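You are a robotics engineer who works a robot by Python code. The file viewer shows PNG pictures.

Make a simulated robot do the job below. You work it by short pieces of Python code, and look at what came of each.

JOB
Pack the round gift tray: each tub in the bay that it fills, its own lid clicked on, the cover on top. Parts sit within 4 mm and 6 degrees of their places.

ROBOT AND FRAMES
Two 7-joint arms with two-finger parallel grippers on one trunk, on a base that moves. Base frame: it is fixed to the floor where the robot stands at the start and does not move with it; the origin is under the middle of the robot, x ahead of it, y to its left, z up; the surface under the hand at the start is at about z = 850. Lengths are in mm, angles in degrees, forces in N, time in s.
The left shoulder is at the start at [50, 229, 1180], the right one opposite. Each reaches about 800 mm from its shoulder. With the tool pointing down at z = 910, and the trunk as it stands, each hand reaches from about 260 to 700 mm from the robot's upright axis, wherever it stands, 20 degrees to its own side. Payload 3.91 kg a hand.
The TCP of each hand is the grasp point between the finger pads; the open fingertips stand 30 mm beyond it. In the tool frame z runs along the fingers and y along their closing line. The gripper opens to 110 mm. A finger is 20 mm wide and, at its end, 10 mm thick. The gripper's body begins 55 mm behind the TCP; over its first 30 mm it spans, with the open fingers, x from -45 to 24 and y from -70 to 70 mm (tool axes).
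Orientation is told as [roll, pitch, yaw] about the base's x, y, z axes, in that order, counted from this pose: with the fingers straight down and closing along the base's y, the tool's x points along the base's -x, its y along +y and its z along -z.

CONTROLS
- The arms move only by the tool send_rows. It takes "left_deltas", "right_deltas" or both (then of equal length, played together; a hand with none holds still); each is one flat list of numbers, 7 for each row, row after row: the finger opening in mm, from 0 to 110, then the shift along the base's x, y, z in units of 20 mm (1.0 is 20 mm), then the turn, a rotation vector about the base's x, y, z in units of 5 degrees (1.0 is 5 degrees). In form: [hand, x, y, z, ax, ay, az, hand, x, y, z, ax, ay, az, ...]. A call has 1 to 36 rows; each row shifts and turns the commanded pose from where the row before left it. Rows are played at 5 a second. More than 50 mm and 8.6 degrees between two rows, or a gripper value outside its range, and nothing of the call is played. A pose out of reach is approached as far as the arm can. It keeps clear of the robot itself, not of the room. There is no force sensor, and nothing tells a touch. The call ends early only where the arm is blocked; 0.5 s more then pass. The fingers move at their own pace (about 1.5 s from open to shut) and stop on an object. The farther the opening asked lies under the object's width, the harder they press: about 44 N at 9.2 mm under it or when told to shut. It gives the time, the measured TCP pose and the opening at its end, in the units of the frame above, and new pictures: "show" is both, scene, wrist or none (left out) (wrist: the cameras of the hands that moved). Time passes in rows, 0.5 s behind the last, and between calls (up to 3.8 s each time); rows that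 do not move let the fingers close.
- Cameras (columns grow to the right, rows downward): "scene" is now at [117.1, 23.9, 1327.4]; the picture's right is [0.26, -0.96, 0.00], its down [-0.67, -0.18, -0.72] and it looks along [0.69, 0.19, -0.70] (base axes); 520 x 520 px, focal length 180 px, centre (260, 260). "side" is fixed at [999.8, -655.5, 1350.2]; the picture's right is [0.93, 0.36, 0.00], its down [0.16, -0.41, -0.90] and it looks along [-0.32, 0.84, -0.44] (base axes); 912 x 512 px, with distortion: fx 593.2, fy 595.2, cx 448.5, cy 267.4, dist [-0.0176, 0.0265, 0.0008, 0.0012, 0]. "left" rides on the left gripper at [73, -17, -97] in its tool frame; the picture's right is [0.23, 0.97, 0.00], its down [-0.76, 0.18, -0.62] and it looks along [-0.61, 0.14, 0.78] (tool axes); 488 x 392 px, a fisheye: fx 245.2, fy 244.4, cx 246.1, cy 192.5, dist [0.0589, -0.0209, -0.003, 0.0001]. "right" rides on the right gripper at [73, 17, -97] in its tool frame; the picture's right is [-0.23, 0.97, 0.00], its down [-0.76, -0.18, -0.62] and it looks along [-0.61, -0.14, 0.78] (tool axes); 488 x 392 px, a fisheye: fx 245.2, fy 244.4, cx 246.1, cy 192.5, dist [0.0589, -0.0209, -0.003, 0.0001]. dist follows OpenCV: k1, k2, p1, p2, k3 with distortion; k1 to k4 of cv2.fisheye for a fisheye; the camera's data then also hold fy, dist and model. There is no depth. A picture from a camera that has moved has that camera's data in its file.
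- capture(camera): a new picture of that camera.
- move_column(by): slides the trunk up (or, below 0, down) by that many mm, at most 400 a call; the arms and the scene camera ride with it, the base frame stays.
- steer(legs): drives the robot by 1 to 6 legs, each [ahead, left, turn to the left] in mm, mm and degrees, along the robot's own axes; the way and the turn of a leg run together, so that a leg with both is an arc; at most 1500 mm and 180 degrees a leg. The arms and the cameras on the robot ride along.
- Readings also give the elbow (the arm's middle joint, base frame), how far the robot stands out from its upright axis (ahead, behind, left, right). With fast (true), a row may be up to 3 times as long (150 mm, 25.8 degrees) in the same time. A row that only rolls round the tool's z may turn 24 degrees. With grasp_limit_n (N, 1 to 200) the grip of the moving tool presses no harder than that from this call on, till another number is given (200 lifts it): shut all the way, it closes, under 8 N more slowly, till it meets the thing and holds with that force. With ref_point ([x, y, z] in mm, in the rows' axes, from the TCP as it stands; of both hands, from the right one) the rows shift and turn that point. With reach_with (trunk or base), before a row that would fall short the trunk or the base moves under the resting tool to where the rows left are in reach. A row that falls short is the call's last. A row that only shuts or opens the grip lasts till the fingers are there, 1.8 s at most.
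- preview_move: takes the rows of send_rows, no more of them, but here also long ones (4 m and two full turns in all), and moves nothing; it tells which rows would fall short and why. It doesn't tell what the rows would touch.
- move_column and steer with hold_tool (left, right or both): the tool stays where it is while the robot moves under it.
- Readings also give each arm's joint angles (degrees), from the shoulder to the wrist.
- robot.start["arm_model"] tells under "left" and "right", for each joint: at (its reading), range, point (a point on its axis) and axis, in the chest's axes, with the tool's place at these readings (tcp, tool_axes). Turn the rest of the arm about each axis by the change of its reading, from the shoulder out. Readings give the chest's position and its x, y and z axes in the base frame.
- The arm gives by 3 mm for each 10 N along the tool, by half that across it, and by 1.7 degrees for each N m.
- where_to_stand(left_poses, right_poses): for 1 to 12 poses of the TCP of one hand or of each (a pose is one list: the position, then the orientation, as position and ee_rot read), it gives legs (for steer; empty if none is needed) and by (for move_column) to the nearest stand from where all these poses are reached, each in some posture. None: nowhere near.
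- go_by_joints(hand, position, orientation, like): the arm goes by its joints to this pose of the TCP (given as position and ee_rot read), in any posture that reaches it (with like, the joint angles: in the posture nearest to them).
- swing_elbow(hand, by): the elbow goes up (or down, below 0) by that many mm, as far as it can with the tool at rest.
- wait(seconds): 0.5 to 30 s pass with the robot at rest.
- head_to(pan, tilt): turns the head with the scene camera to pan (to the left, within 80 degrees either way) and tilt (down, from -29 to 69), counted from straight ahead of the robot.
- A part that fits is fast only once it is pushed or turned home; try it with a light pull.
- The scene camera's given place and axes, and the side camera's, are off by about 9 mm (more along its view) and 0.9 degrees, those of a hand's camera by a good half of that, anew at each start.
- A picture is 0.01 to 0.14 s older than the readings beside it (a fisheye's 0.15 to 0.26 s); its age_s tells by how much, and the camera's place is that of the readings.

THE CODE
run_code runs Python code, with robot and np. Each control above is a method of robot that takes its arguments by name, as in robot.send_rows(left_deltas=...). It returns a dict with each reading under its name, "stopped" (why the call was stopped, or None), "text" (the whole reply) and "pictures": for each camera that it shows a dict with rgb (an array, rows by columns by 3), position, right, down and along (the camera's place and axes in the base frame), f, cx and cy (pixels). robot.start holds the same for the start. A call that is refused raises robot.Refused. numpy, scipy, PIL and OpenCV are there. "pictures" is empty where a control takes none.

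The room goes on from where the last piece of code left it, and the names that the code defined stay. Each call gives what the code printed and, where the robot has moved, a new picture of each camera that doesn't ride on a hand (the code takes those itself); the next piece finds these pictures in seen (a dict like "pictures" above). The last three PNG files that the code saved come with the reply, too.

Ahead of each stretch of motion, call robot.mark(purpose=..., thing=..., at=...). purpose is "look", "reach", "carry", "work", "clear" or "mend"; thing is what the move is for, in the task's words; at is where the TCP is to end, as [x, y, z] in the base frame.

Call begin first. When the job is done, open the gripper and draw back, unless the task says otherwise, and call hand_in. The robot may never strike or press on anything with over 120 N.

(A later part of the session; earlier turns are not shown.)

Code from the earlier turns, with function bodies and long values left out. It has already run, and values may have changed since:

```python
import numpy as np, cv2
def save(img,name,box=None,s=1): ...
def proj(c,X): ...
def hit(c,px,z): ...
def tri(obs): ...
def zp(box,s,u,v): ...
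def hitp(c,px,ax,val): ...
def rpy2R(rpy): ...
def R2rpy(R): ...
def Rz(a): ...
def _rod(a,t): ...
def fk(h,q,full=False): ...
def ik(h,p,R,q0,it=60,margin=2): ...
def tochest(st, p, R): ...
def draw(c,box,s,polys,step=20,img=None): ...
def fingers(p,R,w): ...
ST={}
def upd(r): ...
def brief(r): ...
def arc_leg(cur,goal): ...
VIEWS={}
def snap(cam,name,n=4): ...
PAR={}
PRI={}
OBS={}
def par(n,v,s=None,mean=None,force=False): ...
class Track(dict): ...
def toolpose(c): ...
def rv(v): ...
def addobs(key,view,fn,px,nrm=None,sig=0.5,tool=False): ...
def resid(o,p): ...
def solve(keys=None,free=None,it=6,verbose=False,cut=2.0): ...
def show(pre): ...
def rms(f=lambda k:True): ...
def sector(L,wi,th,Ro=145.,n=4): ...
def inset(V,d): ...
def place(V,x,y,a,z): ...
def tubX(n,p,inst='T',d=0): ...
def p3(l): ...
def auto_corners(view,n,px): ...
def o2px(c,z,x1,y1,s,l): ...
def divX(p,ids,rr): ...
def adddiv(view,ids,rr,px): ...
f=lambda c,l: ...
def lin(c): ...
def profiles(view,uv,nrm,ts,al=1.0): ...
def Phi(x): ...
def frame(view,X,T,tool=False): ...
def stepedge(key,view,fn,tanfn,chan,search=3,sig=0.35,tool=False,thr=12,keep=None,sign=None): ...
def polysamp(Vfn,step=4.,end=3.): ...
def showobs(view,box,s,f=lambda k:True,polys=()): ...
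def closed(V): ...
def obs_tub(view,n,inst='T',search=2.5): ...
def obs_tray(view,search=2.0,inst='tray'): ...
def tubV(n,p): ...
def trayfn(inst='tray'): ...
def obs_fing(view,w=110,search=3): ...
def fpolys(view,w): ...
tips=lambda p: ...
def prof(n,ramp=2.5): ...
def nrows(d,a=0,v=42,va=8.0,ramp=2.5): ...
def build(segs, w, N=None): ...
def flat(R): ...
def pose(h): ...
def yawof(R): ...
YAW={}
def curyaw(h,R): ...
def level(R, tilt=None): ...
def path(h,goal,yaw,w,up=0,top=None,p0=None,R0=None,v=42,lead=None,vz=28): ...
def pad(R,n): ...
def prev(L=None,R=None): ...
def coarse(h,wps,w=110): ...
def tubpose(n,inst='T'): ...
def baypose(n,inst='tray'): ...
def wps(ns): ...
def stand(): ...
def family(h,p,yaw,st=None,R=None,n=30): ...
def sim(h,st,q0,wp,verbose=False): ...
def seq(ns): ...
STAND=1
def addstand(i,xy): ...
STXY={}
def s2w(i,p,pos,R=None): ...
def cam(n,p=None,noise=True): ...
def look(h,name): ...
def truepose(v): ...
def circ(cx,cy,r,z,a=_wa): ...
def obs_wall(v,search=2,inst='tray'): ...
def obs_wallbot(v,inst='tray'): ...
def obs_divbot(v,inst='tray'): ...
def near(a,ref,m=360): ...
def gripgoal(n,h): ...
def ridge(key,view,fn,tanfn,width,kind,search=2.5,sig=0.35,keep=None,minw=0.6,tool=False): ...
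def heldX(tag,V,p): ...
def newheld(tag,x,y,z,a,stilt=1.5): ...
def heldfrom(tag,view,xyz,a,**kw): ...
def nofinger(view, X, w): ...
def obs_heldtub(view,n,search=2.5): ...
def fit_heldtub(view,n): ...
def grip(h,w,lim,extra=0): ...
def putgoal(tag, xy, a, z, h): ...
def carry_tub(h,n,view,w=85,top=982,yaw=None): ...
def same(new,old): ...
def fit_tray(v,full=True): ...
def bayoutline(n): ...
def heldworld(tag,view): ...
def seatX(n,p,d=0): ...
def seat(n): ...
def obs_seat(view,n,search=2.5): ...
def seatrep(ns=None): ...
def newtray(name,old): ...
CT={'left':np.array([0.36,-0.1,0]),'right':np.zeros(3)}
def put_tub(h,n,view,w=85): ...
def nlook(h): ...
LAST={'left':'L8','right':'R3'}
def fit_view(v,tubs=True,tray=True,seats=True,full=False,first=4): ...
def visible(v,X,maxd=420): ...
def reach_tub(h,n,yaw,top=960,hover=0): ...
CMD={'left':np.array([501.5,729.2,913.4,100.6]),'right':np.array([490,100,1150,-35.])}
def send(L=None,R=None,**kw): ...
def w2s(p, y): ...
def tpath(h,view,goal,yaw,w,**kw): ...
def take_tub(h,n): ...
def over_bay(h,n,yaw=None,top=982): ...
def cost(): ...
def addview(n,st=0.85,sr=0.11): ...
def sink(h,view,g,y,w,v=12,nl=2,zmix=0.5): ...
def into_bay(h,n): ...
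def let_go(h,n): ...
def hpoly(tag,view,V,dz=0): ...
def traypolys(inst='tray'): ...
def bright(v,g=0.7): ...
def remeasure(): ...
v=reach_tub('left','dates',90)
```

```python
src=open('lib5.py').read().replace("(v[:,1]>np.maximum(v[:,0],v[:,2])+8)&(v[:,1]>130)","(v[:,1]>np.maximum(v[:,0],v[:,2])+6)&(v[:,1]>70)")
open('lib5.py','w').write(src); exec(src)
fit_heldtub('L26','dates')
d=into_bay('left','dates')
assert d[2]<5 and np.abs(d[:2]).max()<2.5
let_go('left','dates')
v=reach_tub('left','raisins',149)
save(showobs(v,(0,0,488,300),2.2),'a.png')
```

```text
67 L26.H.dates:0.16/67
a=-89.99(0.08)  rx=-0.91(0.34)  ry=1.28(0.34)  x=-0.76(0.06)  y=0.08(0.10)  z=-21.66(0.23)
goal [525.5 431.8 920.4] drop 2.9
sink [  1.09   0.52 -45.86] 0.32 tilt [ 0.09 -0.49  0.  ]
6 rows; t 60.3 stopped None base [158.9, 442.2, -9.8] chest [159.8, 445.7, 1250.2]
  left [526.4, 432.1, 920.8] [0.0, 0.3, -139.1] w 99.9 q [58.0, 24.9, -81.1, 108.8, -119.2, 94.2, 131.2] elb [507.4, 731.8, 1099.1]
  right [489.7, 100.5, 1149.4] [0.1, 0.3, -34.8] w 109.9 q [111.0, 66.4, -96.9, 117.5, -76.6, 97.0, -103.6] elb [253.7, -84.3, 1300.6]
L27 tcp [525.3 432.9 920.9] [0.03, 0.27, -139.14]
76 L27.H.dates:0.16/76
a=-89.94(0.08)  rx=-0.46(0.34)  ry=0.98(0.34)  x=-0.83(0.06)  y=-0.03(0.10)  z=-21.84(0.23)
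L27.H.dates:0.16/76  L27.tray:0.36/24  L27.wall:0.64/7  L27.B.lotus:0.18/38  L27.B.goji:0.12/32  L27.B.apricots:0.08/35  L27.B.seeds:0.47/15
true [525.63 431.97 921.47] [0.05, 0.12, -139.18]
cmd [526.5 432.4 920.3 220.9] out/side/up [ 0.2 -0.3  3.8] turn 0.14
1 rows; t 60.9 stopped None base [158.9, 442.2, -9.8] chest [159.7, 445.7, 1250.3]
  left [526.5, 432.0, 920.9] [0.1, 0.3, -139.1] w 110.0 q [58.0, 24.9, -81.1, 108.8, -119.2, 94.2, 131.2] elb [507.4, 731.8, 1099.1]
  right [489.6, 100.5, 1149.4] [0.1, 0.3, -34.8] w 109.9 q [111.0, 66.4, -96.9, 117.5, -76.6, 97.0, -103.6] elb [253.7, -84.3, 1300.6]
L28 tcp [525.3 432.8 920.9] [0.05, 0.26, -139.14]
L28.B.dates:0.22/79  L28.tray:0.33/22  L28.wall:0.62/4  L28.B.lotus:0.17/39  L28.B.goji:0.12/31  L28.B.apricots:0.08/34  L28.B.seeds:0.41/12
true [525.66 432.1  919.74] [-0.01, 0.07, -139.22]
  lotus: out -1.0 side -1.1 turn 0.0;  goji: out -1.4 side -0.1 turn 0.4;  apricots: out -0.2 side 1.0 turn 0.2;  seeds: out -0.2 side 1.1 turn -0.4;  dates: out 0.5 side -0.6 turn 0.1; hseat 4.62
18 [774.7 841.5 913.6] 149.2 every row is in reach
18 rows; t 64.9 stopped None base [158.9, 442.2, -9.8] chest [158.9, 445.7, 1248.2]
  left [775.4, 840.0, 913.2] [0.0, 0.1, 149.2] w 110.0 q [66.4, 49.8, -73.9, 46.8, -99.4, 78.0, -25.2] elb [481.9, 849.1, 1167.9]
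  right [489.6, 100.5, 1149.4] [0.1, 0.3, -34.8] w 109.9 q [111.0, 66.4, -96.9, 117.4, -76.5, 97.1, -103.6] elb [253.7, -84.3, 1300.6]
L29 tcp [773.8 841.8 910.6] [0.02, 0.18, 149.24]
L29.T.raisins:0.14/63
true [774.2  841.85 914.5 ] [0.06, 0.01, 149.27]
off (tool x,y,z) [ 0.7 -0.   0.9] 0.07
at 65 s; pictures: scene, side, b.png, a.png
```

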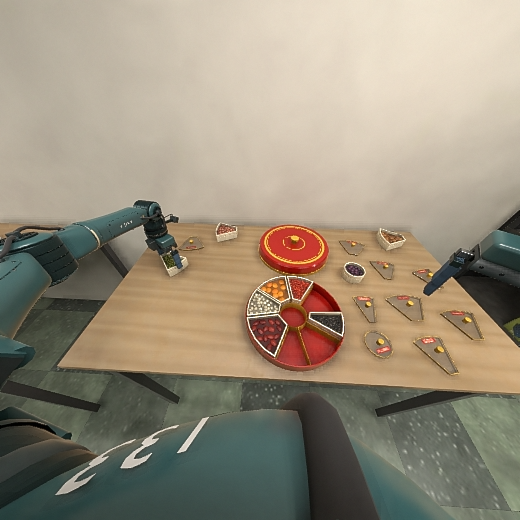

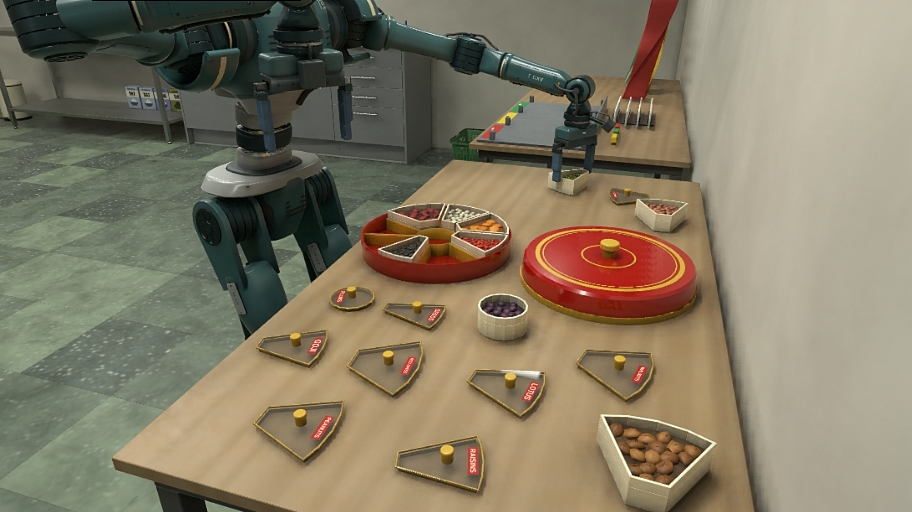

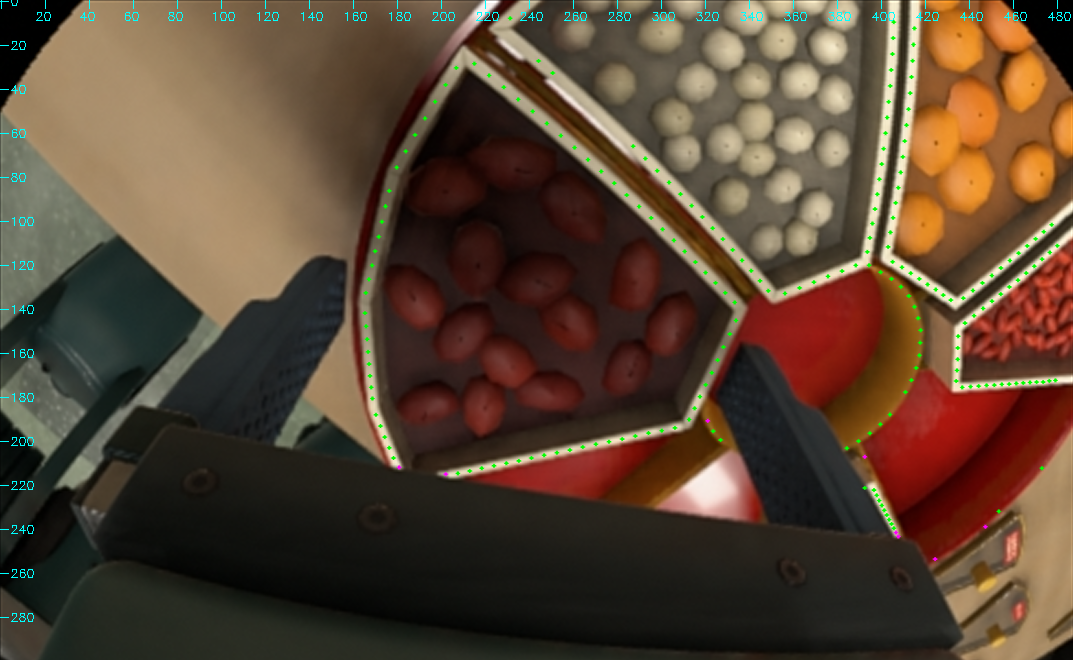

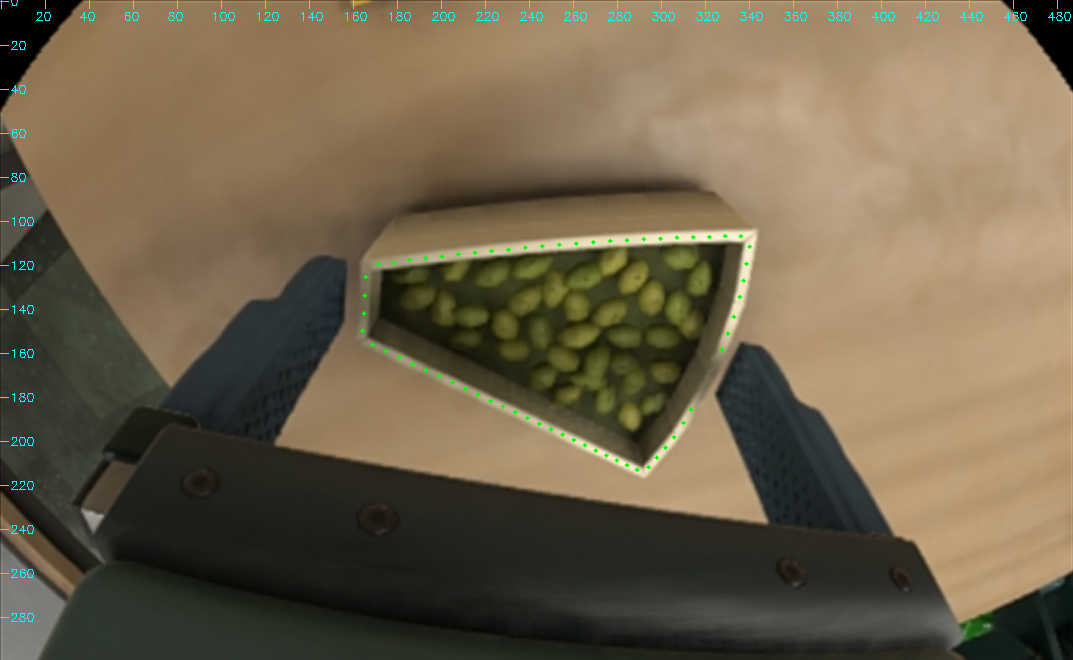

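```python
take_tub('left','raisins'); over_bay('left','raisins')
```

```text
1 rows; t 66.0 stopped None base [158.9, 442.2, -9.8] chest [159.0, 445.6, 1248.2]
  left [774.8, 841.5, 912.6] [-0.1, 0.1, 149.2] w 99.8 q [66.4, 49.9, -73.9, 47.0, -99.5, 78.0, -25.2] elb [484.6, 851.3, 1169.1]
  right [489.6, 100.4, 1149.4] [0.1, 0.3, -34.8] w 109.9 q [111.0, 66.4, -96.9, 117.4, -76.5, 97.1, -103.6] elb [253.7, -84.3, 1300.6]
L30 tcp [773.8 841.5 913.9] [-0.01, 0.07, 149.18]
64 L30.H.raisins:0.08/64
a=90.25(0.21)  rx=0.71(0.46)  ry=0.76(0.33)  x=-0.70(0.10)  y=-0.21(0.19)  z=-21.55(0.17)
22 [492.9 364.9 965.6] 87.2 every row is in reach
22 rows; t 70.9 stopped None base [158.9, 442.2, -9.8] chest [158.6, 445.8, 1247.0]
  left [492.5, 362.8, 967.3] [-0.3, 0.3, 87.5] w 99.9 q [69.8, 12.4, -87.2, 106.6, -109.7, 93.8, 10.2] elb [540.9, 660.4, 1143.9]
  right [489.9, 100.3, 1149.3] [0.2, 0.3, -34.8] w 109.9 q [111.1, 66.3, -96.8, 117.3, -76.4, 97.2, -103.6] elb [255.4, -84.2, 1297.0]
L31 tcp [491.9 362.9 967.1] [-0.19, 0.29, 87.45]
59 L31.H.raisins:0.13/59
a=90.06(0.23)  rx=0.27(0.51)  ry=0.45(0.41)  x=-0.89(0.11)  y=-0.13(0.24)  z=-21.46(0.20)
L31.H.raisins:0.16/59  L31.tray:0.50/66  L31.B.lotus:0.33/19  L31.B.goji:0.06/48  L31.B.apricots:0.07/66  L31.B.seeds:0.15/18  L31.B.dates:0.17/19
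true [490.87 362.46 966.75] [-0.03, 0.24, 87.63]
  lotus: out -1.2 side -1.1 turn 0.0;  goji: out -1.6 side -0.1 turn 0.4;  apricots: out -0.4 side 1.0 turn 0.2;  seeds: out -0.4 side 1.2 turn -0.4;  dates: out 0.4 side -0.5 turn 0.2; hseat 4.66
cmd [492.9 364.9 965.6  87.2] held at [array([491. , 361.5, 945.3]), np.float64(177.8)] bay [array([493. , 364.2]), np.float64(177.4)]
at 71 s; pictures: scene, side, a.png
```

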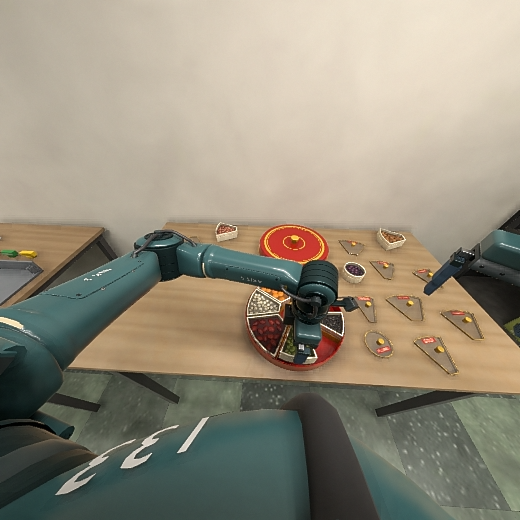

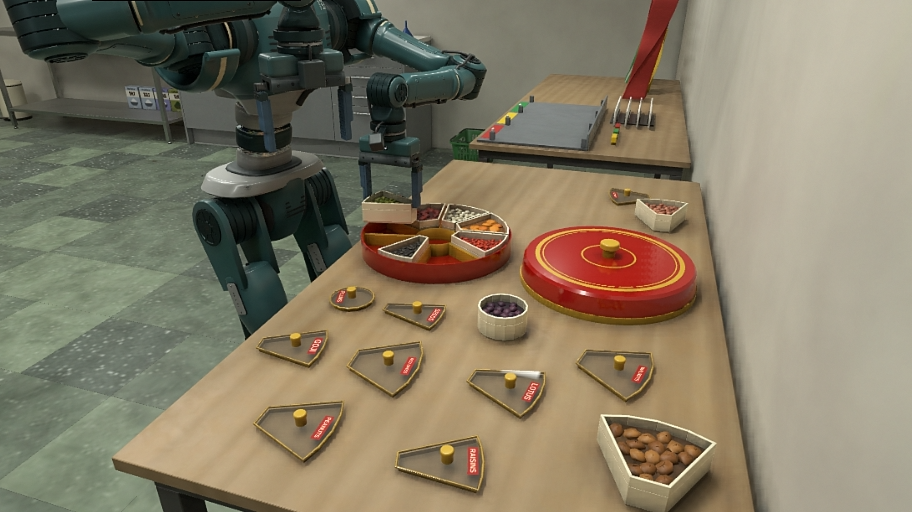

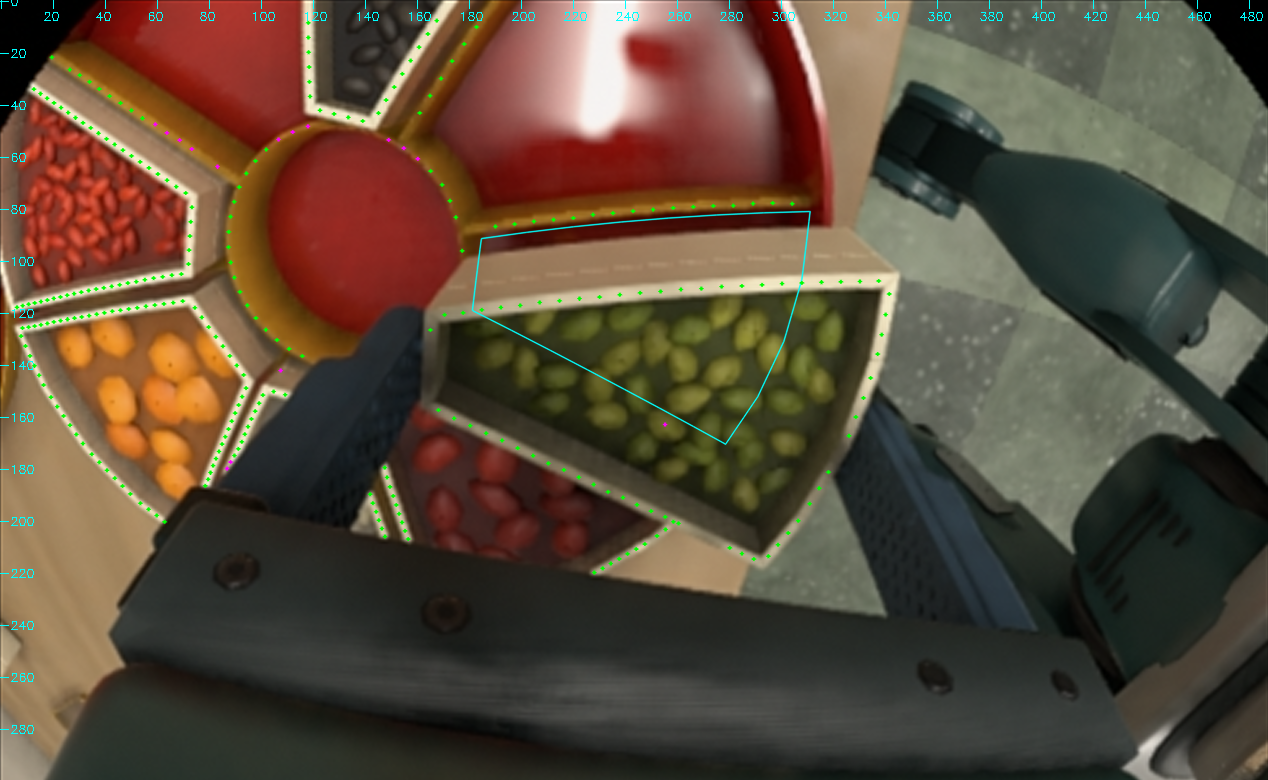

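```python
BIAS={'left':np.array([-0.9,0,0.7]),'right':np.zeros(3)}
def sink(h,view,g,y,w,v=12,nl=2,k=0.3):
    p0,R0=truepose(view); y0=near(yawof(R0),YAW[h]); ps,ys=w2s(p0,y0); gs,gy=w2s(g,y)
    e=k*(ps-CMD[h][:3])+(1-k)*BIAS[h]; ey=k*(ys-CMD[h][3])
    d=gs-e-CMD[h][:3]; n=max(3,nrows(abs(d[2]),0,v)); dy=gy-ey-CMD[h][3]
    print('lag',(ps-CMD[h][:3]).round(1),round(ys-CMD[h][3],2),'sink',d.round(2),round(dy,2),'tilt',level(R0).round(2))
    return build([(0,n,[0,0,d[2]],[0,0,0]),(0,nl,[d[0],d[1],0],[0,0,dy])],w)
WALLTOP=889.9
v=nlook('left'); same(v,'L31'); fit_view(v)
d=into_bay('left','raisins')
```

```text
L32 tcp [491.9 362.9 967.1] [-0.19, 0.29, 87.45]
L32.tray:0.48/65  L32.B.lotus:0.33/19  L32.B.goji:0.06/47  L32.B.apricots:0.07/66  L32.B.seeds:0.14/18  L32.B.dates:0.16/18
true [490.87 362.47 966.74] [-0.03, 0.24, 87.62]
goal [492.9 365.1 920.7] drop 3.6
lag [-2.  -2.4  1.1] 0.47 sink [  1.19   0.89 -45.76] -0.06 tilt [ 0.25  0.02 -0.  ]
6 rows; t 72.3 stopped None base [159.0, 442.2, -9.8] chest [158.8, 446.0, 1247.0]
  left [494.2, 365.2, 920.6] [-0.4, 0.2, 87.6] w 99.9 q [65.9, 12.7, -91.2, 103.5, -114.6, 89.1, 8.4] elb [530.0, 661.1, 1121.8]
  right [490.1, 100.4, 1149.3] [0.1, 0.3, -34.8] w 109.9 q [111.1, 66.4, -96.8, 117.3, -76.4, 97.2, -103.6] elb [255.4, -84.2, 1297.0]
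L33 tcp [493.9 365.  921.2] [-0.35, 0.17, 87.54]
61 L33.H.raisins:0.10/61
a=89.97(0.23)  rx=0.06(0.52)  ry=0.26(0.41)  x=-0.95(0.11)  y=-0.10(0.24)  z=-21.39(0.20)
L33.H.raisins:0.10/61  L33.tray:0.40/54  L33.wall:0.14/4  L33.B.lotus:0.19/5  L33.B.goji:0.09/24  L33.B.apricots:0.29/40  L33.B.seeds:0.23/16  L33.B.dates:0.14/27
true [492.62 364.66 921.94] [-0.21, 0.39, 87.58]
cmd [494.1 365.8 919.9  87.1] out/side/up [0.2 0.7 4.9] turn 0.15
at 72 s; pictures: scene, side, a.png
```

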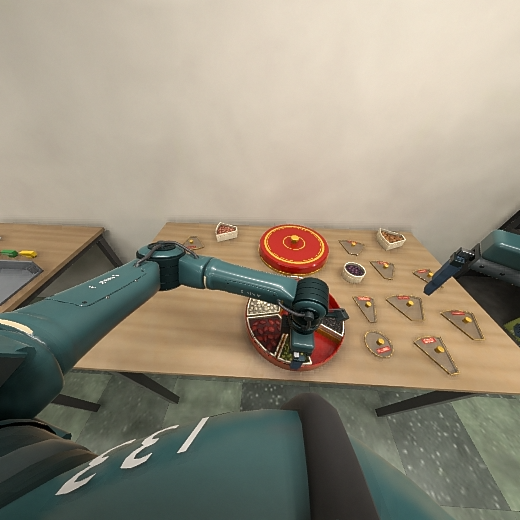

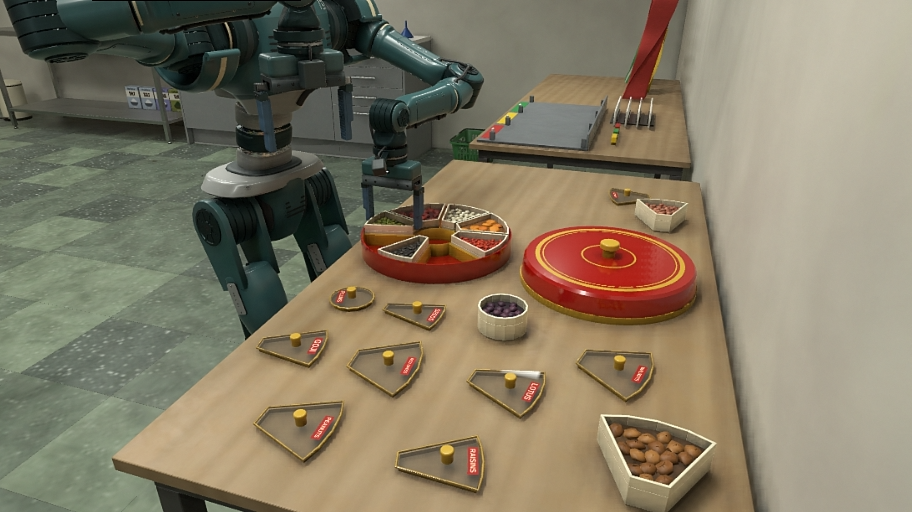

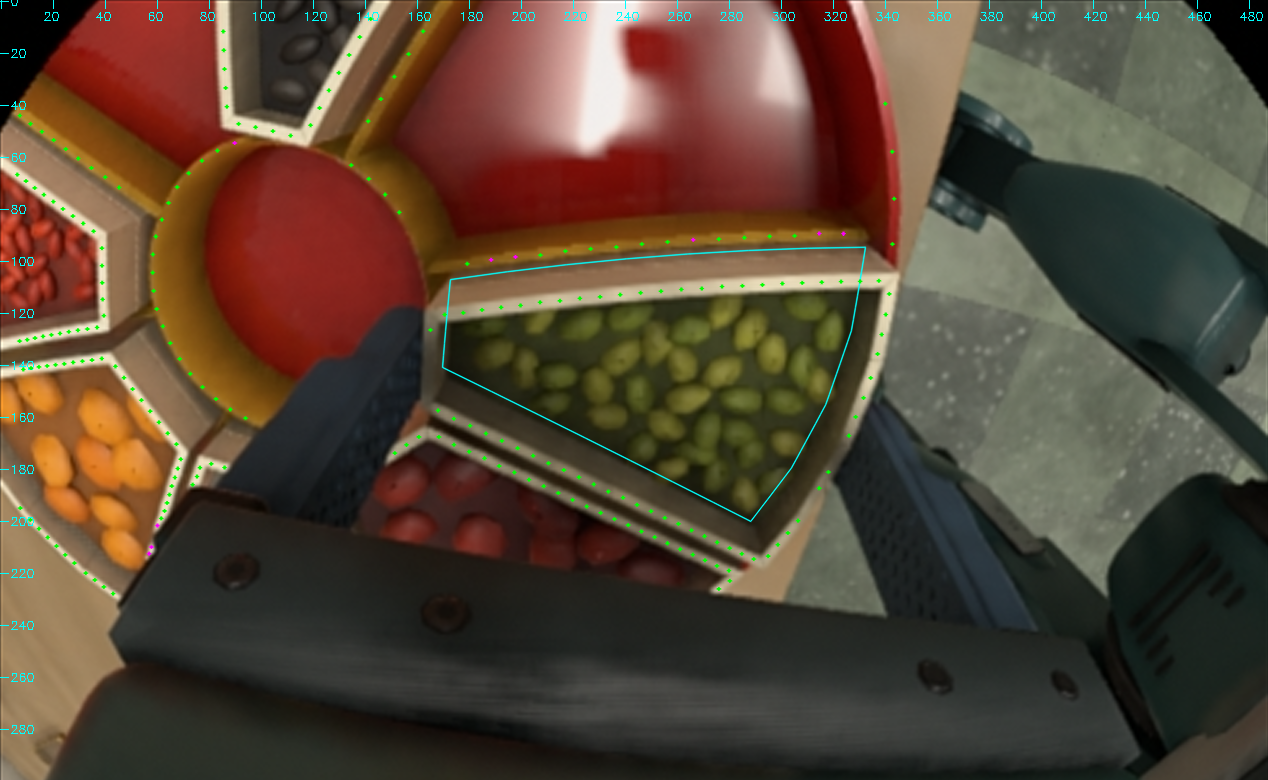

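```python
let_go('left','raisins')
snap('side','S2'); VIEWS['S2']['stand']=1; c=cam('S2')
for p in [(112.5,459),(453,159),(699,182)]: print(hit(c,p,PAR['zt']).round(0))
st=stand(); B=Rz(st[2]); o=np.array([159,443,0])
pol=[]
for z,col in ((850,(0,255,255)),(930,(255,255,0))):
    for hw,fr in ((180,60),):
        pol.append((closed(np.array([[fr,hw,z],[fr,-hw,z],[-120,-hw,z],[-120,hw,z]])@B.T+o),col))
save(draw(c,(170,120,380,350),5,pol),'a.png')
print(tubpose('peanuts'),tubpose('walnuts'))
for y in (5,185):
    r=robot.where_to_stand(left_poses=[[*tubpose('peanuts')[0],913,0,0,y],[*tubpose('peanuts')[0],980,0,0,y]]); print(r['legs'],r['by'])
```

```text
1 rows; t 72.8 stopped None base [158.9, 442.2, -9.8] chest [158.5, 445.9, 1246.9]
  left [493.5, 365.7, 919.7] [-0.2, 0.2, 87.1] w 110.3 q [66.0, 12.7, -91.3, 103.6, -114.6, 89.1, 8.1] elb [533.4, 663.1, 1122.9]
  right [489.8, 100.4, 1149.3] [0.1, 0.3, -34.8] w 109.9 q [111.1, 66.4, -96.8, 117.3, -76.4, 97.2, -103.6] elb [255.4, -84.2, 1297.0]
L34 tcp [491.1 364.7 920. ] [-0.25, 0.29, 87.03]
L34.B.raisins:0.16/62  L34.tray:0.46/54  L34.B.goji:0.07/22  L34.B.apricots:0.07/29  L34.B.seeds:0.20/17  L34.B.dates:0.10/29
true [491.46 364.56 919.56] [-0.16, 0.4, 87.1]
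  lotus: out -1.1 side -1.1 turn 0.0;  goji: out -1.5 side -0.1 turn 0.4;  apricots: out -0.3 side 1.0 turn 0.2;  seeds: out -0.5 side 1.1 turn -0.3;  dates: out 0.6 side -0.6 turn 0.2;  raisins: out 0.2 side 0.6 turn -0.2; hseat 4.67
[ 458. -312.  850.]
[395. 983. 850.]
[1088. 1019.  850.]
(array([1005.26061924,  667.62377693]), np.float64(95.32544209328995)) (array([1034.97150392, -119.96247045]), np.float64(88.86903574631482))
[[450.0, 825.0, 0.0], [0.0, 0.0, -90.0]] 0.0
[[450.0, 825.0, 0.0], [0.0, 0.0, -90.0]] 0.0
at 73 s; pictures: scene, side, b.png, a.png
```

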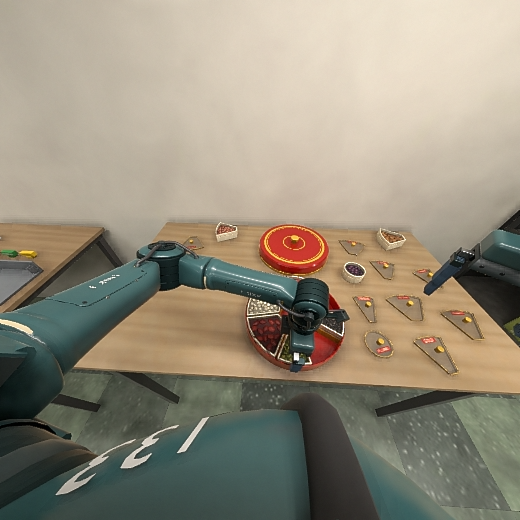

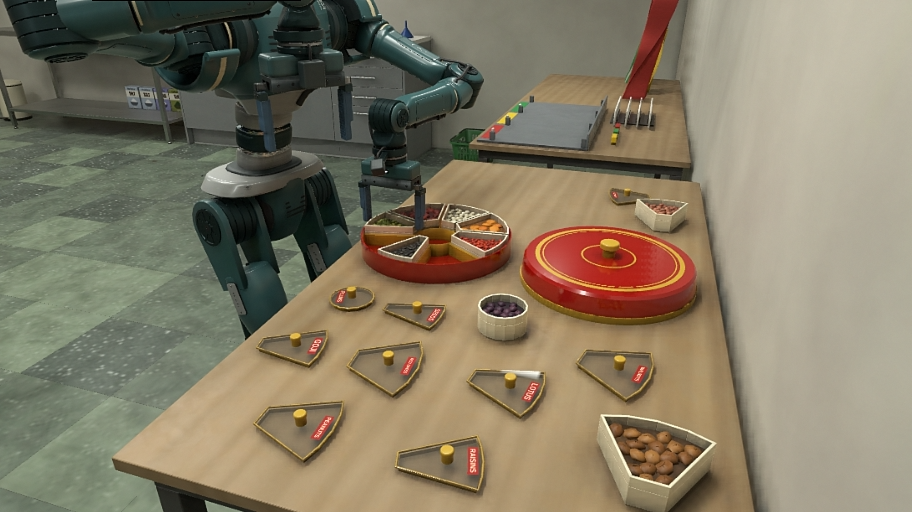

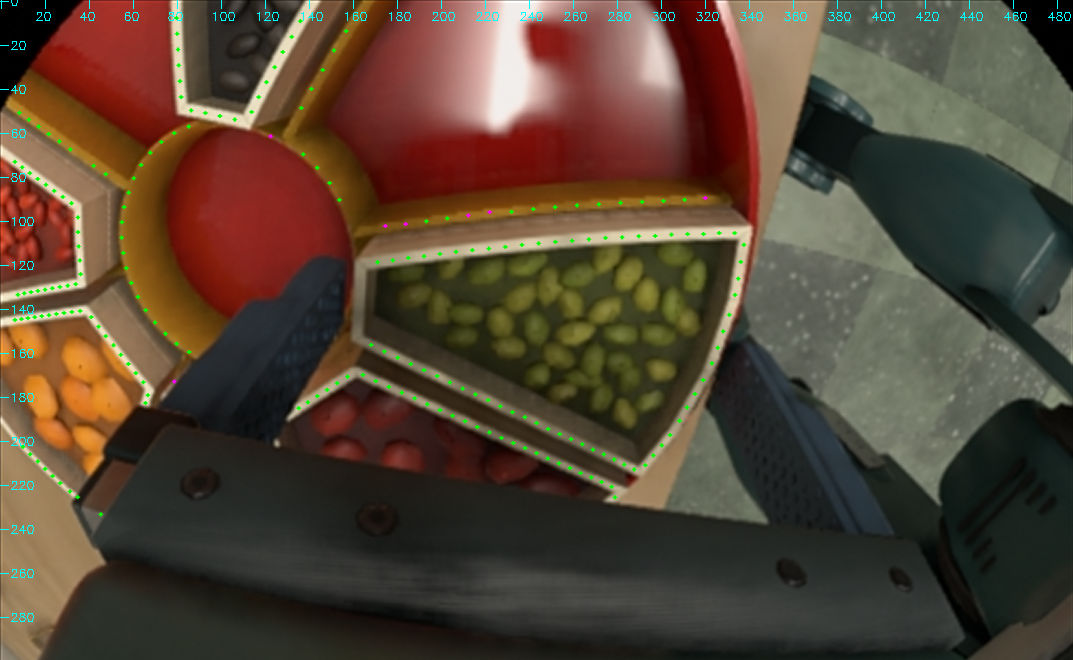

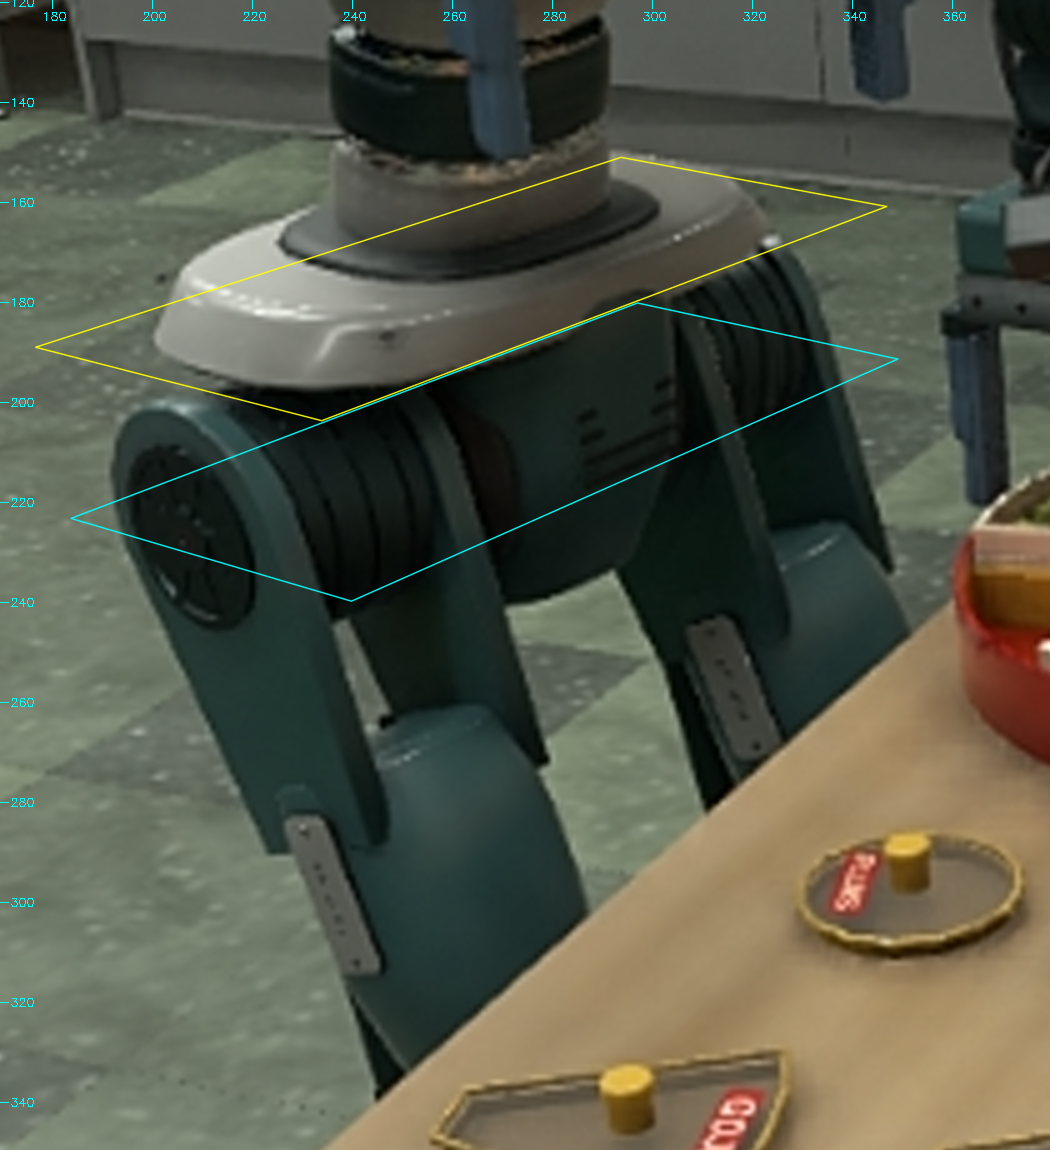

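```python
from scipy.optimize import least_squares
def mirror(pr,pl):
    f=lambda q:np.r_[proj(c,B@[q[0],-q[1],q[2]]+o)-pr,proj(c,B@[q[0],q[1],q[2]]+o)-pl]
    s=least_squares(f,[0,170,800]); return s.x.round(0),s.fun.round(1)
bx=(170,120)
print('plate low front',mirror(zp(bx,5,375,848),zp(bx,5,893,572)))
print('inner plate low front',mirror(zp(bx,5,548,762),zp(bx,5,780,640)))
print('hip top',mirror(zp(bx,5,165,402),zp(bx,5,775,245)))
def edge_x(y): return 458+(395-458)*(y+312)/(983+312)
body=np.array([[-95,175],[-45,182],[5,182],[45,182],[45,-182],[5,-182],[-45,-182],[-95,-175]])
def clear(st): 
    Q=body@Rz(st[2])[:2,:2].T+st[:2]; return (edge_x(Q[:,1])-Q[:,0]).min()
q0=ST['left_joint angles']
tp=tubpose('peanuts')[0]; bp=baypose('peanuts')[0]
for st in [(205,600,-55,1250),(215,570,-50,1250),(230,550,-45,1250),(205,600,-55,1200),(215,570,-50,1200),(230,550,-45,1200),(245,530,-40,1200)]:
    sh=np.array(st[:2])+Rz(st[2])[:2,:2]@[50,229]
    print(st,'clear',round(clear(st)),'shoulder',sh.round(0),'dist',np.linalg.norm([*(tp-sh),st[3]-1103.5]).round(0),'bay from axis',np.linalg.norm(bp-st[:2]).round(0))
```

```text
plate low front (array([ 47., 179., 729.]), array([-0.1, -0.1,  0.1,  0.1]))
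inner plate low front (array([ 54.,  80., 730.]), array([ 0.1,  0.1, -0.1, -0.1]))
hip top (array([-28., 185., 912.]), array([ 1.9,  5.2, -2.3, -6.3]))
(205, 600, -55, 1250) clear 30 shoulder [421. 690.] dist 603.0 bay from axis 431.0
(215, 570, -50, 1250) clear 28 shoulder [423. 679.] dist 601.0 bay from axis 403.0
(230, 550, -45, 1250) clear 21 shoulder [427. 677.] dist 596.0 bay from axis 379.0
(205, 600, -55, 1200) clear 30 shoulder [421. 690.] dist 592.0 bay from axis 431.0
(215, 570, -50, 1200) clear 28 shoulder [423. 679.] dist 591.0 bay from axis 403.0
(230, 550, -45, 1200) clear 21 shoulder [427. 677.] dist 586.0 bay from axis 379.0
(245, 530, -40, 1200) clear 15 shoulder [431. 673.] dist 583.0 bay from axis 354.0
at 73 s; pictures: none, as the robot has not moved
```

```python
def lift(h,dz,w=110,extra=None):
    R=build([(0,max(2,nrows(dz,0,28)),[0,0,dz],[0,0,0])],w); return send(**{h[0].upper():R})
def drive(goal):
    global STAND
    cur=np.array(ST['robot x, y, heading'],float); before={h:np.array(ST[h+'_position']) for h in('left','right')}
    r=upd(robot.steer(legs=[arc_leg(cur,goal)])); brief(r)
    if r['stopped']: print(r['text'])
    new=np.array(r['robot x, y, heading'],float)
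    for h in('left','right'):
        q=Rz(new[2]-cur[2])@(CMD[h][:3]-[*cur[:2],0])+[*new[:2],0]; CMD[h]=np.r_[q,CMD[h][3]+new[2]-cur[2]]; YAW[h]=CMD[h][3]
        print(h,'cmd',CMD[h].round(1))
    old=STAND; STAND=max(STXY)+1; addstand(STAND,new[:2])
    for a in 'xya': PAR[f'b.{STAND}.{a}']=PAR[f'b.{old}.{a}']
    return r
robot.mark(purpose='clear',thing='raisins tub',at=[494,366,990])
lift('left',70)
robot.mark(purpose='reach',thing='peanuts tub',at=[1005,668,913])
drive([220,565,-50])
v=nlook('left'); fit_view(v,tubs=False,first=6); solve(it=3); show(f'b.{STAND}.'); show(f'v.{v}.')
save(showobs(v,(0,0,488,300),2.2),'a.png')
print(prev(L=coarse('left',[([*tp,960],5.3),([*tp,913],5.3),([*tp,985],5.3),([*bp,980],129),([*bp,920],129)]))['text'])
```

```text
4 rows; t 74.0 stopped None base [158.9, 442.2, -9.8] chest [158.5, 445.9, 1246.9]
  left [490.9, 364.4, 989.0] [-0.3, 0.2, 87.1] w 110.3 q [72.0, 12.7, -85.2, 108.2, -106.8, 95.9, 10.7] elb [542.0, 663.3, 1153.4]
  right [489.8, 100.4, 1149.3] [0.1, 0.3, -34.8] w 109.9 q [111.1, 66.4, -96.8, 117.3, -76.4, 97.2, -103.6] elb [255.4, -84.2, 1297.0]
t 80.6 stopped stopped in leg 1: the robot was blocked (the scanner: something stands in the base's way); the commanded pose is now the measured one base [214.5, 564.5, -49.0] chest [217.2, 563.5, 1247.9]
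  left [423.3, 290.4, 990.5] [-0.3, 0.1, 47.8] w 110.3 q [72.0, 12.6, -85.2, 108.1, -106.9, 95.9, 10.7] elb [650.6, 484.7, 1153.7]
  right [253.9, 88.3, 1150.4] [0.1, 0.3, -74.1] w 109.9 q [111.1, 66.4, -96.8, 117.3, -76.4, 97.2, -103.6] elb [-46.3, 94.1, 1295.3]
clock: 80.6
left_position: [423.3, 290.4, 990.5]
left_ee_rot: [-0.3, 0.1, 47.8]
left_width: 110.3
left_joint angles: [72.0, 12.6, -85.2, 108.1, -106.9, 95.9, 10.7]
left_elbow: [650.6, 484.7, 1153.7]
right_position: [253.9, 88.3, 1150.4]
right_ee_rot: [0.1, 0.3, -74.1]
right_width: 109.9
right_joint angles: [111.1, 66.4, -96.8, 117.3, -76.4, 97.2, -103.6]
right_elbow: [-46.3, 94.1, 1295.3]
trunk travel left (down, up): [-468.0, 35.0]
robot x, y, heading: [214.5, 564.5, -49.0]
stands out: [433.0, 295.0, 328.0, 569.0]
chest position: [217.2, 563.5, 1247.9]
chest axes: [[0.6556, -0.7551, 0.0], [0.7551, 0.6556, 0.0], [0.0, 0.0, 1.0]]
head pan, tilt: [15.2, 44.4]
stopped in leg 1: the robot was blocked (the scanner: something stands in the base's way); the commanded pose is now the measured one
left cmd [426.  293.4 989.9  47.9]
right cmd [ 254.8   90.  1150.   -74.2]
L35 tcp [424.3 292.2 990.6] [-0.31, 0.15, 47.77]
L35.tray:0.40/13  L35.wall:0.37/23  L35.B.seeds:0.31/36  L35.B.dates:0.16/10  L35.B.raisins:0.12/53
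true [422.8  291.08 989.4 ] [-0.29, 0.24, 47.77]
a=-0.01(0.12)  x=-1.31(1.05)  y=-1.08(1.02)
rx=-0.02(0.08)  ry=0.04(0.08)  rz=0.01(0.10)  tx=-0.11(0.82)  ty=-0.09(0.82)  tz=-1.21(0.34)
every row is in reach
at 81 s; pictures: scene, side, a.png
```

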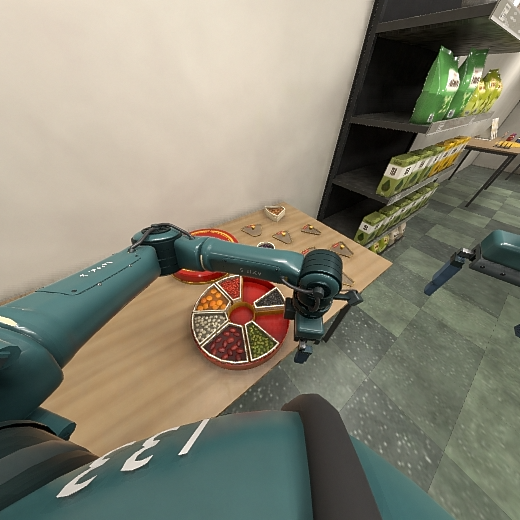

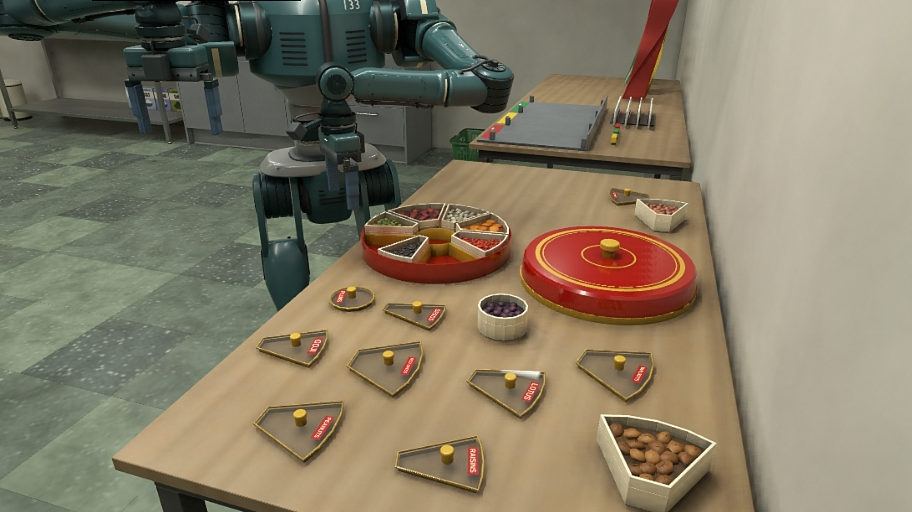

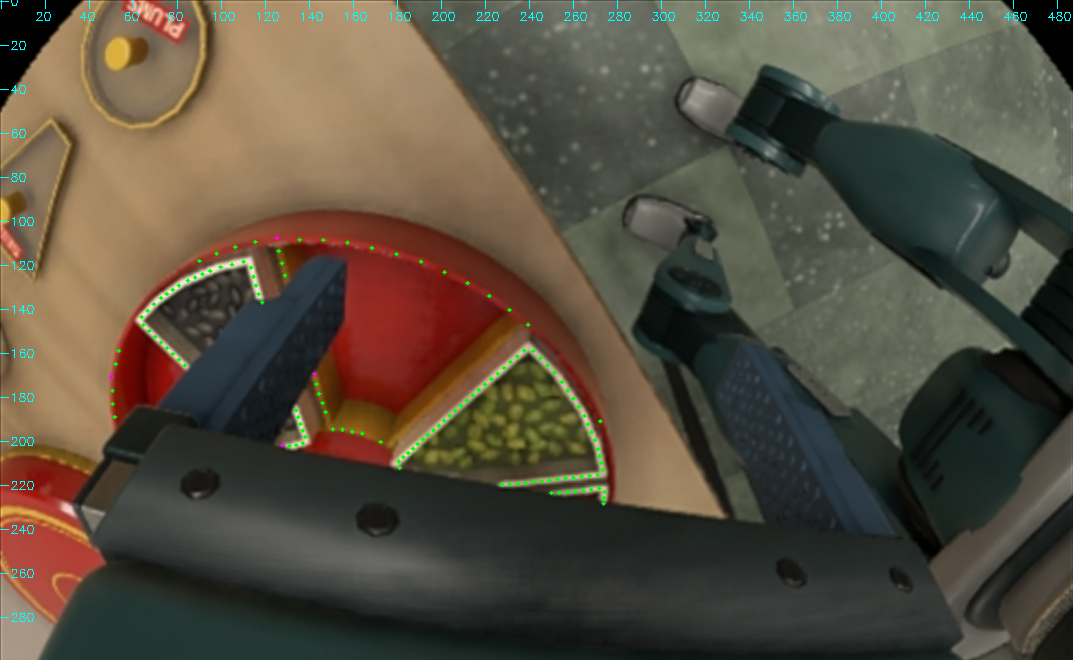

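```python
CMD['left']=np.array([423.9,291.6,990.2,47.8]); CT['left']=np.array([-0.3,0.15,0]); CMD['right']=np.array([253.9,88.3,1150.4,-74.1]); CT['right']=np.array([0.1,0.3,0])
for a in 'xy': PRI[f'b.{STAND}.{a}']=(0,1.5)
v=reach_tub('left','peanuts',5,top=990,hover=42)
show('T.peanuts'); save(showobs(v,(0,0,488,300),2.6),'a.png')
```

```text
20 [1005.3  667.6  955.5] 5.3 every row is in reach
20 rows; t 85.1 stopped None base [214.5, 564.5, -49.0] chest [216.2, 564.1, 1245.6]
  left [1009.1, 667.8, 956.6] [0.0, 0.1, 5.6] w 110.3 q [71.5, 64.5, -80.8, 35.4, -88.4, 79.2, -155.3] elb [723.1, 747.5, 1201.6]
  right [254.0, 88.3, 1150.4] [0.1, 0.3, -74.1] w 109.9 q [111.3, 66.3, -96.7, 117.2, -76.2, 97.4, -103.6] elb [-44.4, 96.7, 1293.8]
L36 tcp [1007.6  668.1  955.6] [0.02, -0.01, 5.55]
L36.T.peanuts:0.19/77
true [1006.88  669.29  955.08] [0.1, 0.06, 5.54]
off (tool x,y,z) [ 1.8  1.6 41.6] 0.05
.a=95.49(0.14)  .x=1005.23(0.18)  .y=667.54(0.21)
at 85 s; pictures: scene, side, a.png
```

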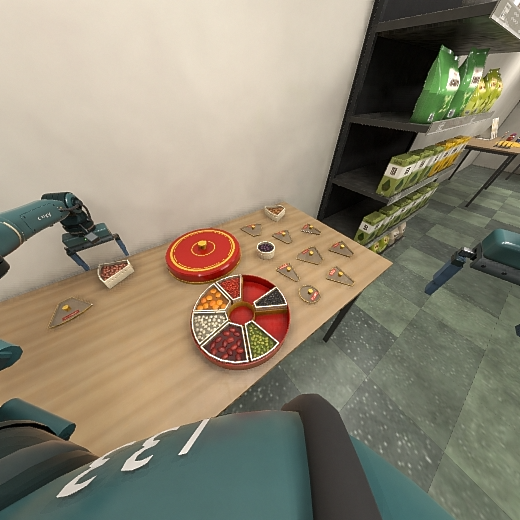

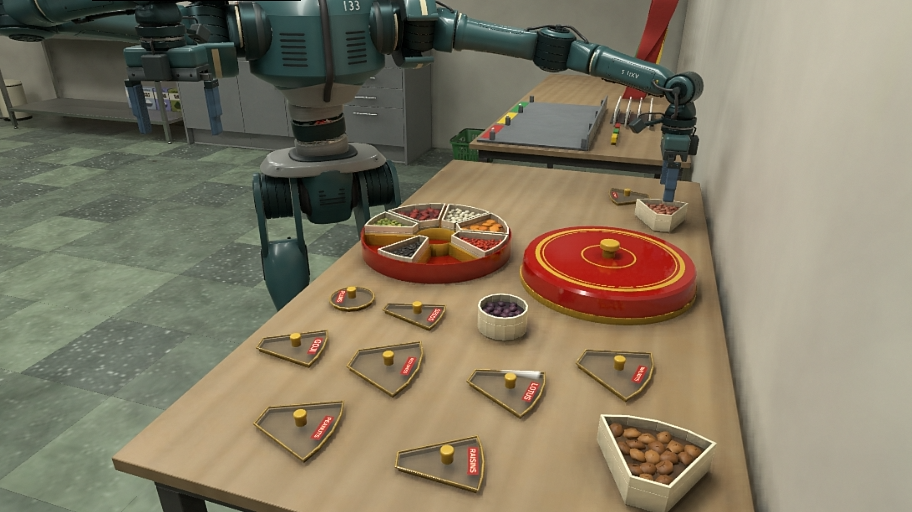

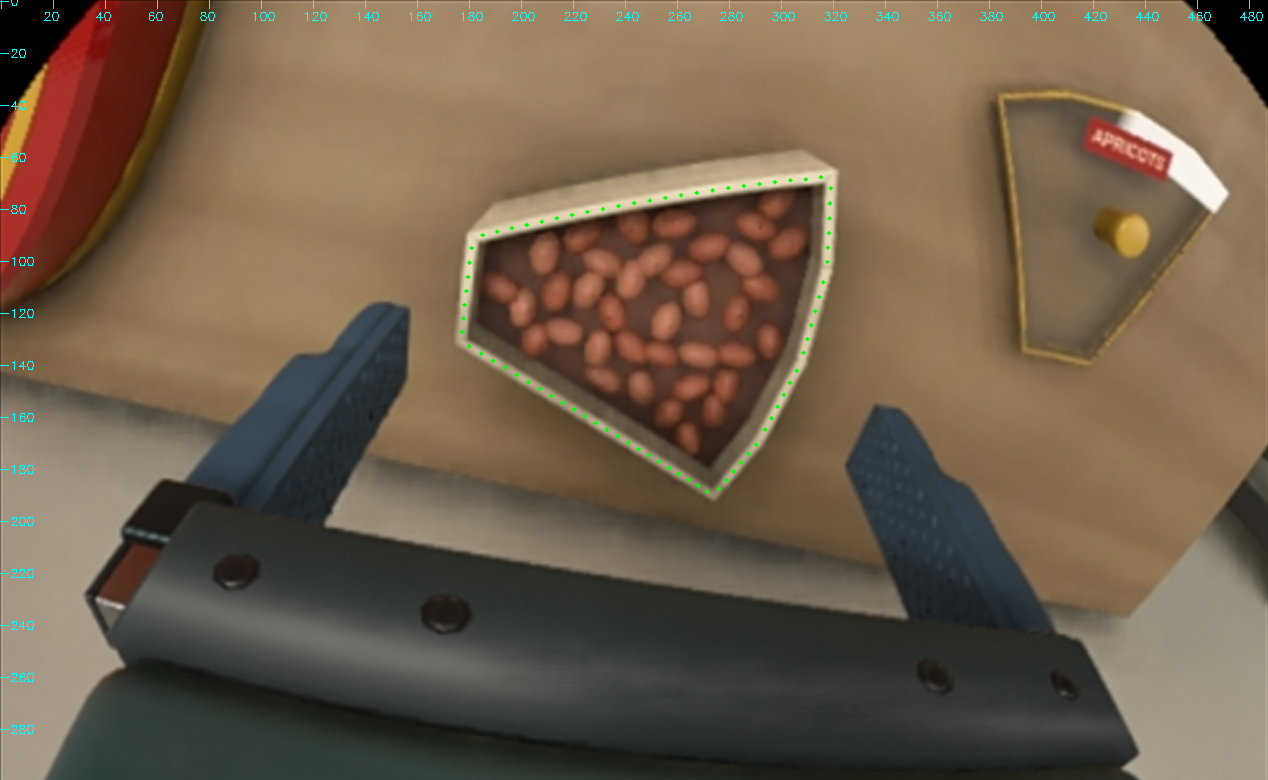

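```python
def down_on_tub(h,n):
    g,y=gripgoal(n,h); send(**{h[0].upper():sink(h,LAST[h],g,y,110,v=14,k=0.7)})
    v=nlook(h); fit_view(v); g,y=gripgoal(n,h); t,R=truepose(v); d=Rz(-y)@(t-g); print('off (tool x,y,z)',d.round(1),round(near(yawof(R),y)-y,2)); return d
d=down_on_tub('left','peanuts')
assert abs(d[0])<4 and abs(d[1])<3.5 and abs(d[2])<2
take_tub('left','peanuts'); over_bay('left','peanuts',top=990)
```

```text
lag [ 1.6  1.7 -0.4] 0.22 sink [ -0.9   -1.26 -41.91] 0.02 tilt [-0.09 -0.07  0.  ]
5 rows; t 86.5 stopped None base [214.5, 564.5, -49.0] chest [216.2, 564.1, 1245.6]
  left [1007.2, 667.6, 912.3] [0.0, 0.1, 5.6] w 110.3 q [66.5, 60.2, -80.1, 28.5, -86.0, 74.8, -158.6] elb [719.6, 727.7, 1179.9]
  right [253.9, 88.3, 1150.4] [0.1, 0.3, -74.1] w 109.9 q [111.3, 66.3, -96.7, 117.2, -76.2, 97.4, -103.6] elb [-44.4, 96.7, 1293.8]
L37 tcp [1006.1  668.3  912.9] [0.03, -0.02, 5.54]
L37.T.peanuts:0.21/73
true [1006.29  667.93  912.52] [0.01, 0.07, 5.52]
off (tool x,y,z) [ 1.1  0.3 -1. ] 0.01
1 rows; t 87.4 stopped None base [214.5, 564.5, -49.0] chest [216.2, 564.2, 1245.6]
  left [1007.2, 667.5, 912.2] [0.0, 0.1, 5.6] w 99.9 q [66.4, 60.3, -80.1, 28.6, -86.0, 74.7, -158.5] elb [722.1, 728.1, 1181.3]
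  right [253.9, 88.3, 1150.4] [0.1, 0.3, -74.1] w 109.9 q [111.3, 66.3, -96.7, 117.2, -76.2, 97.4, -103.6] elb [-44.4, 96.7, 1293.8]
L38 tcp [1006.1  668.3  912.8] [0.0, -0.04, 5.54]
73 L38.H.peanuts:0.17/73
a=89.75(0.14)  rx=-0.39(0.40)  ry=-0.64(0.26)  x=-1.11(0.10)  y=-0.09(0.15)  z=-21.62(0.14)
23 [513.6 300.5 965.5] 129.3 every row is in reach
23 rows; t 92.5 stopped None base [214.5, 564.5, -49.0] chest [217.0, 564.2, 1250.0]
  left [513.8, 302.2, 966.4] [-0.3, 0.1, 129.3] w 99.8 q [68.5, 25.1, -83.0, 106.4, -109.4, 93.3, 77.9] elb [687.6, 549.1, 1144.1]
  right [254.0, 88.3, 1150.4] [0.1, 0.3, -74.1] w 109.9 q [111.0, 66.4, -96.9, 117.4, -76.6, 97.0, -103.6] elb [-43.2, 90.2, 1297.5]
L39 tcp [513.4 302.1 965.8] [-0.24, 0.02, 129.29]
72 L39.H.peanuts:0.17/72
a=89.85(0.15)  rx=-0.20(0.39)  ry=-0.43(0.25)  x=-0.94(0.09)  y=-0.06(0.14)  z=-21.68(0.13)
L39.H.peanuts:0.20/72  L39.tray:0.37/28  L39.B.lotus:0.13/62  L39.B.goji:0.09/30  L39.B.apricots:0.06/51  L39.B.seeds:0.18/43  L39.B.dates:0.23/22  L39.B.raisins:0.29/23
true [512.58 301.31 966.28] [-0.12, 0.09, 129.34]
  lotus: out -1.2 side -1.1 turn 0.0;  goji: out -1.6 side -0.1 turn 0.4;  apricots: out -0.3 side 1.0 turn 0.2;  seeds: out -0.5 side 1.1 turn -0.2;  dates: out 0.5 side -0.6 turn 0.2;  raisins: out 0.1 side 0.6 turn -0.2; hseat 4.68
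cmd [515.  301.6 965.5 129.3] held at [array([513.4, 300.5, 944.7]), np.float64(219.1)] bay [array([514.4, 299.8]), np.float64(219.1)]
at 92 s; pictures: scene, side, a.png
```

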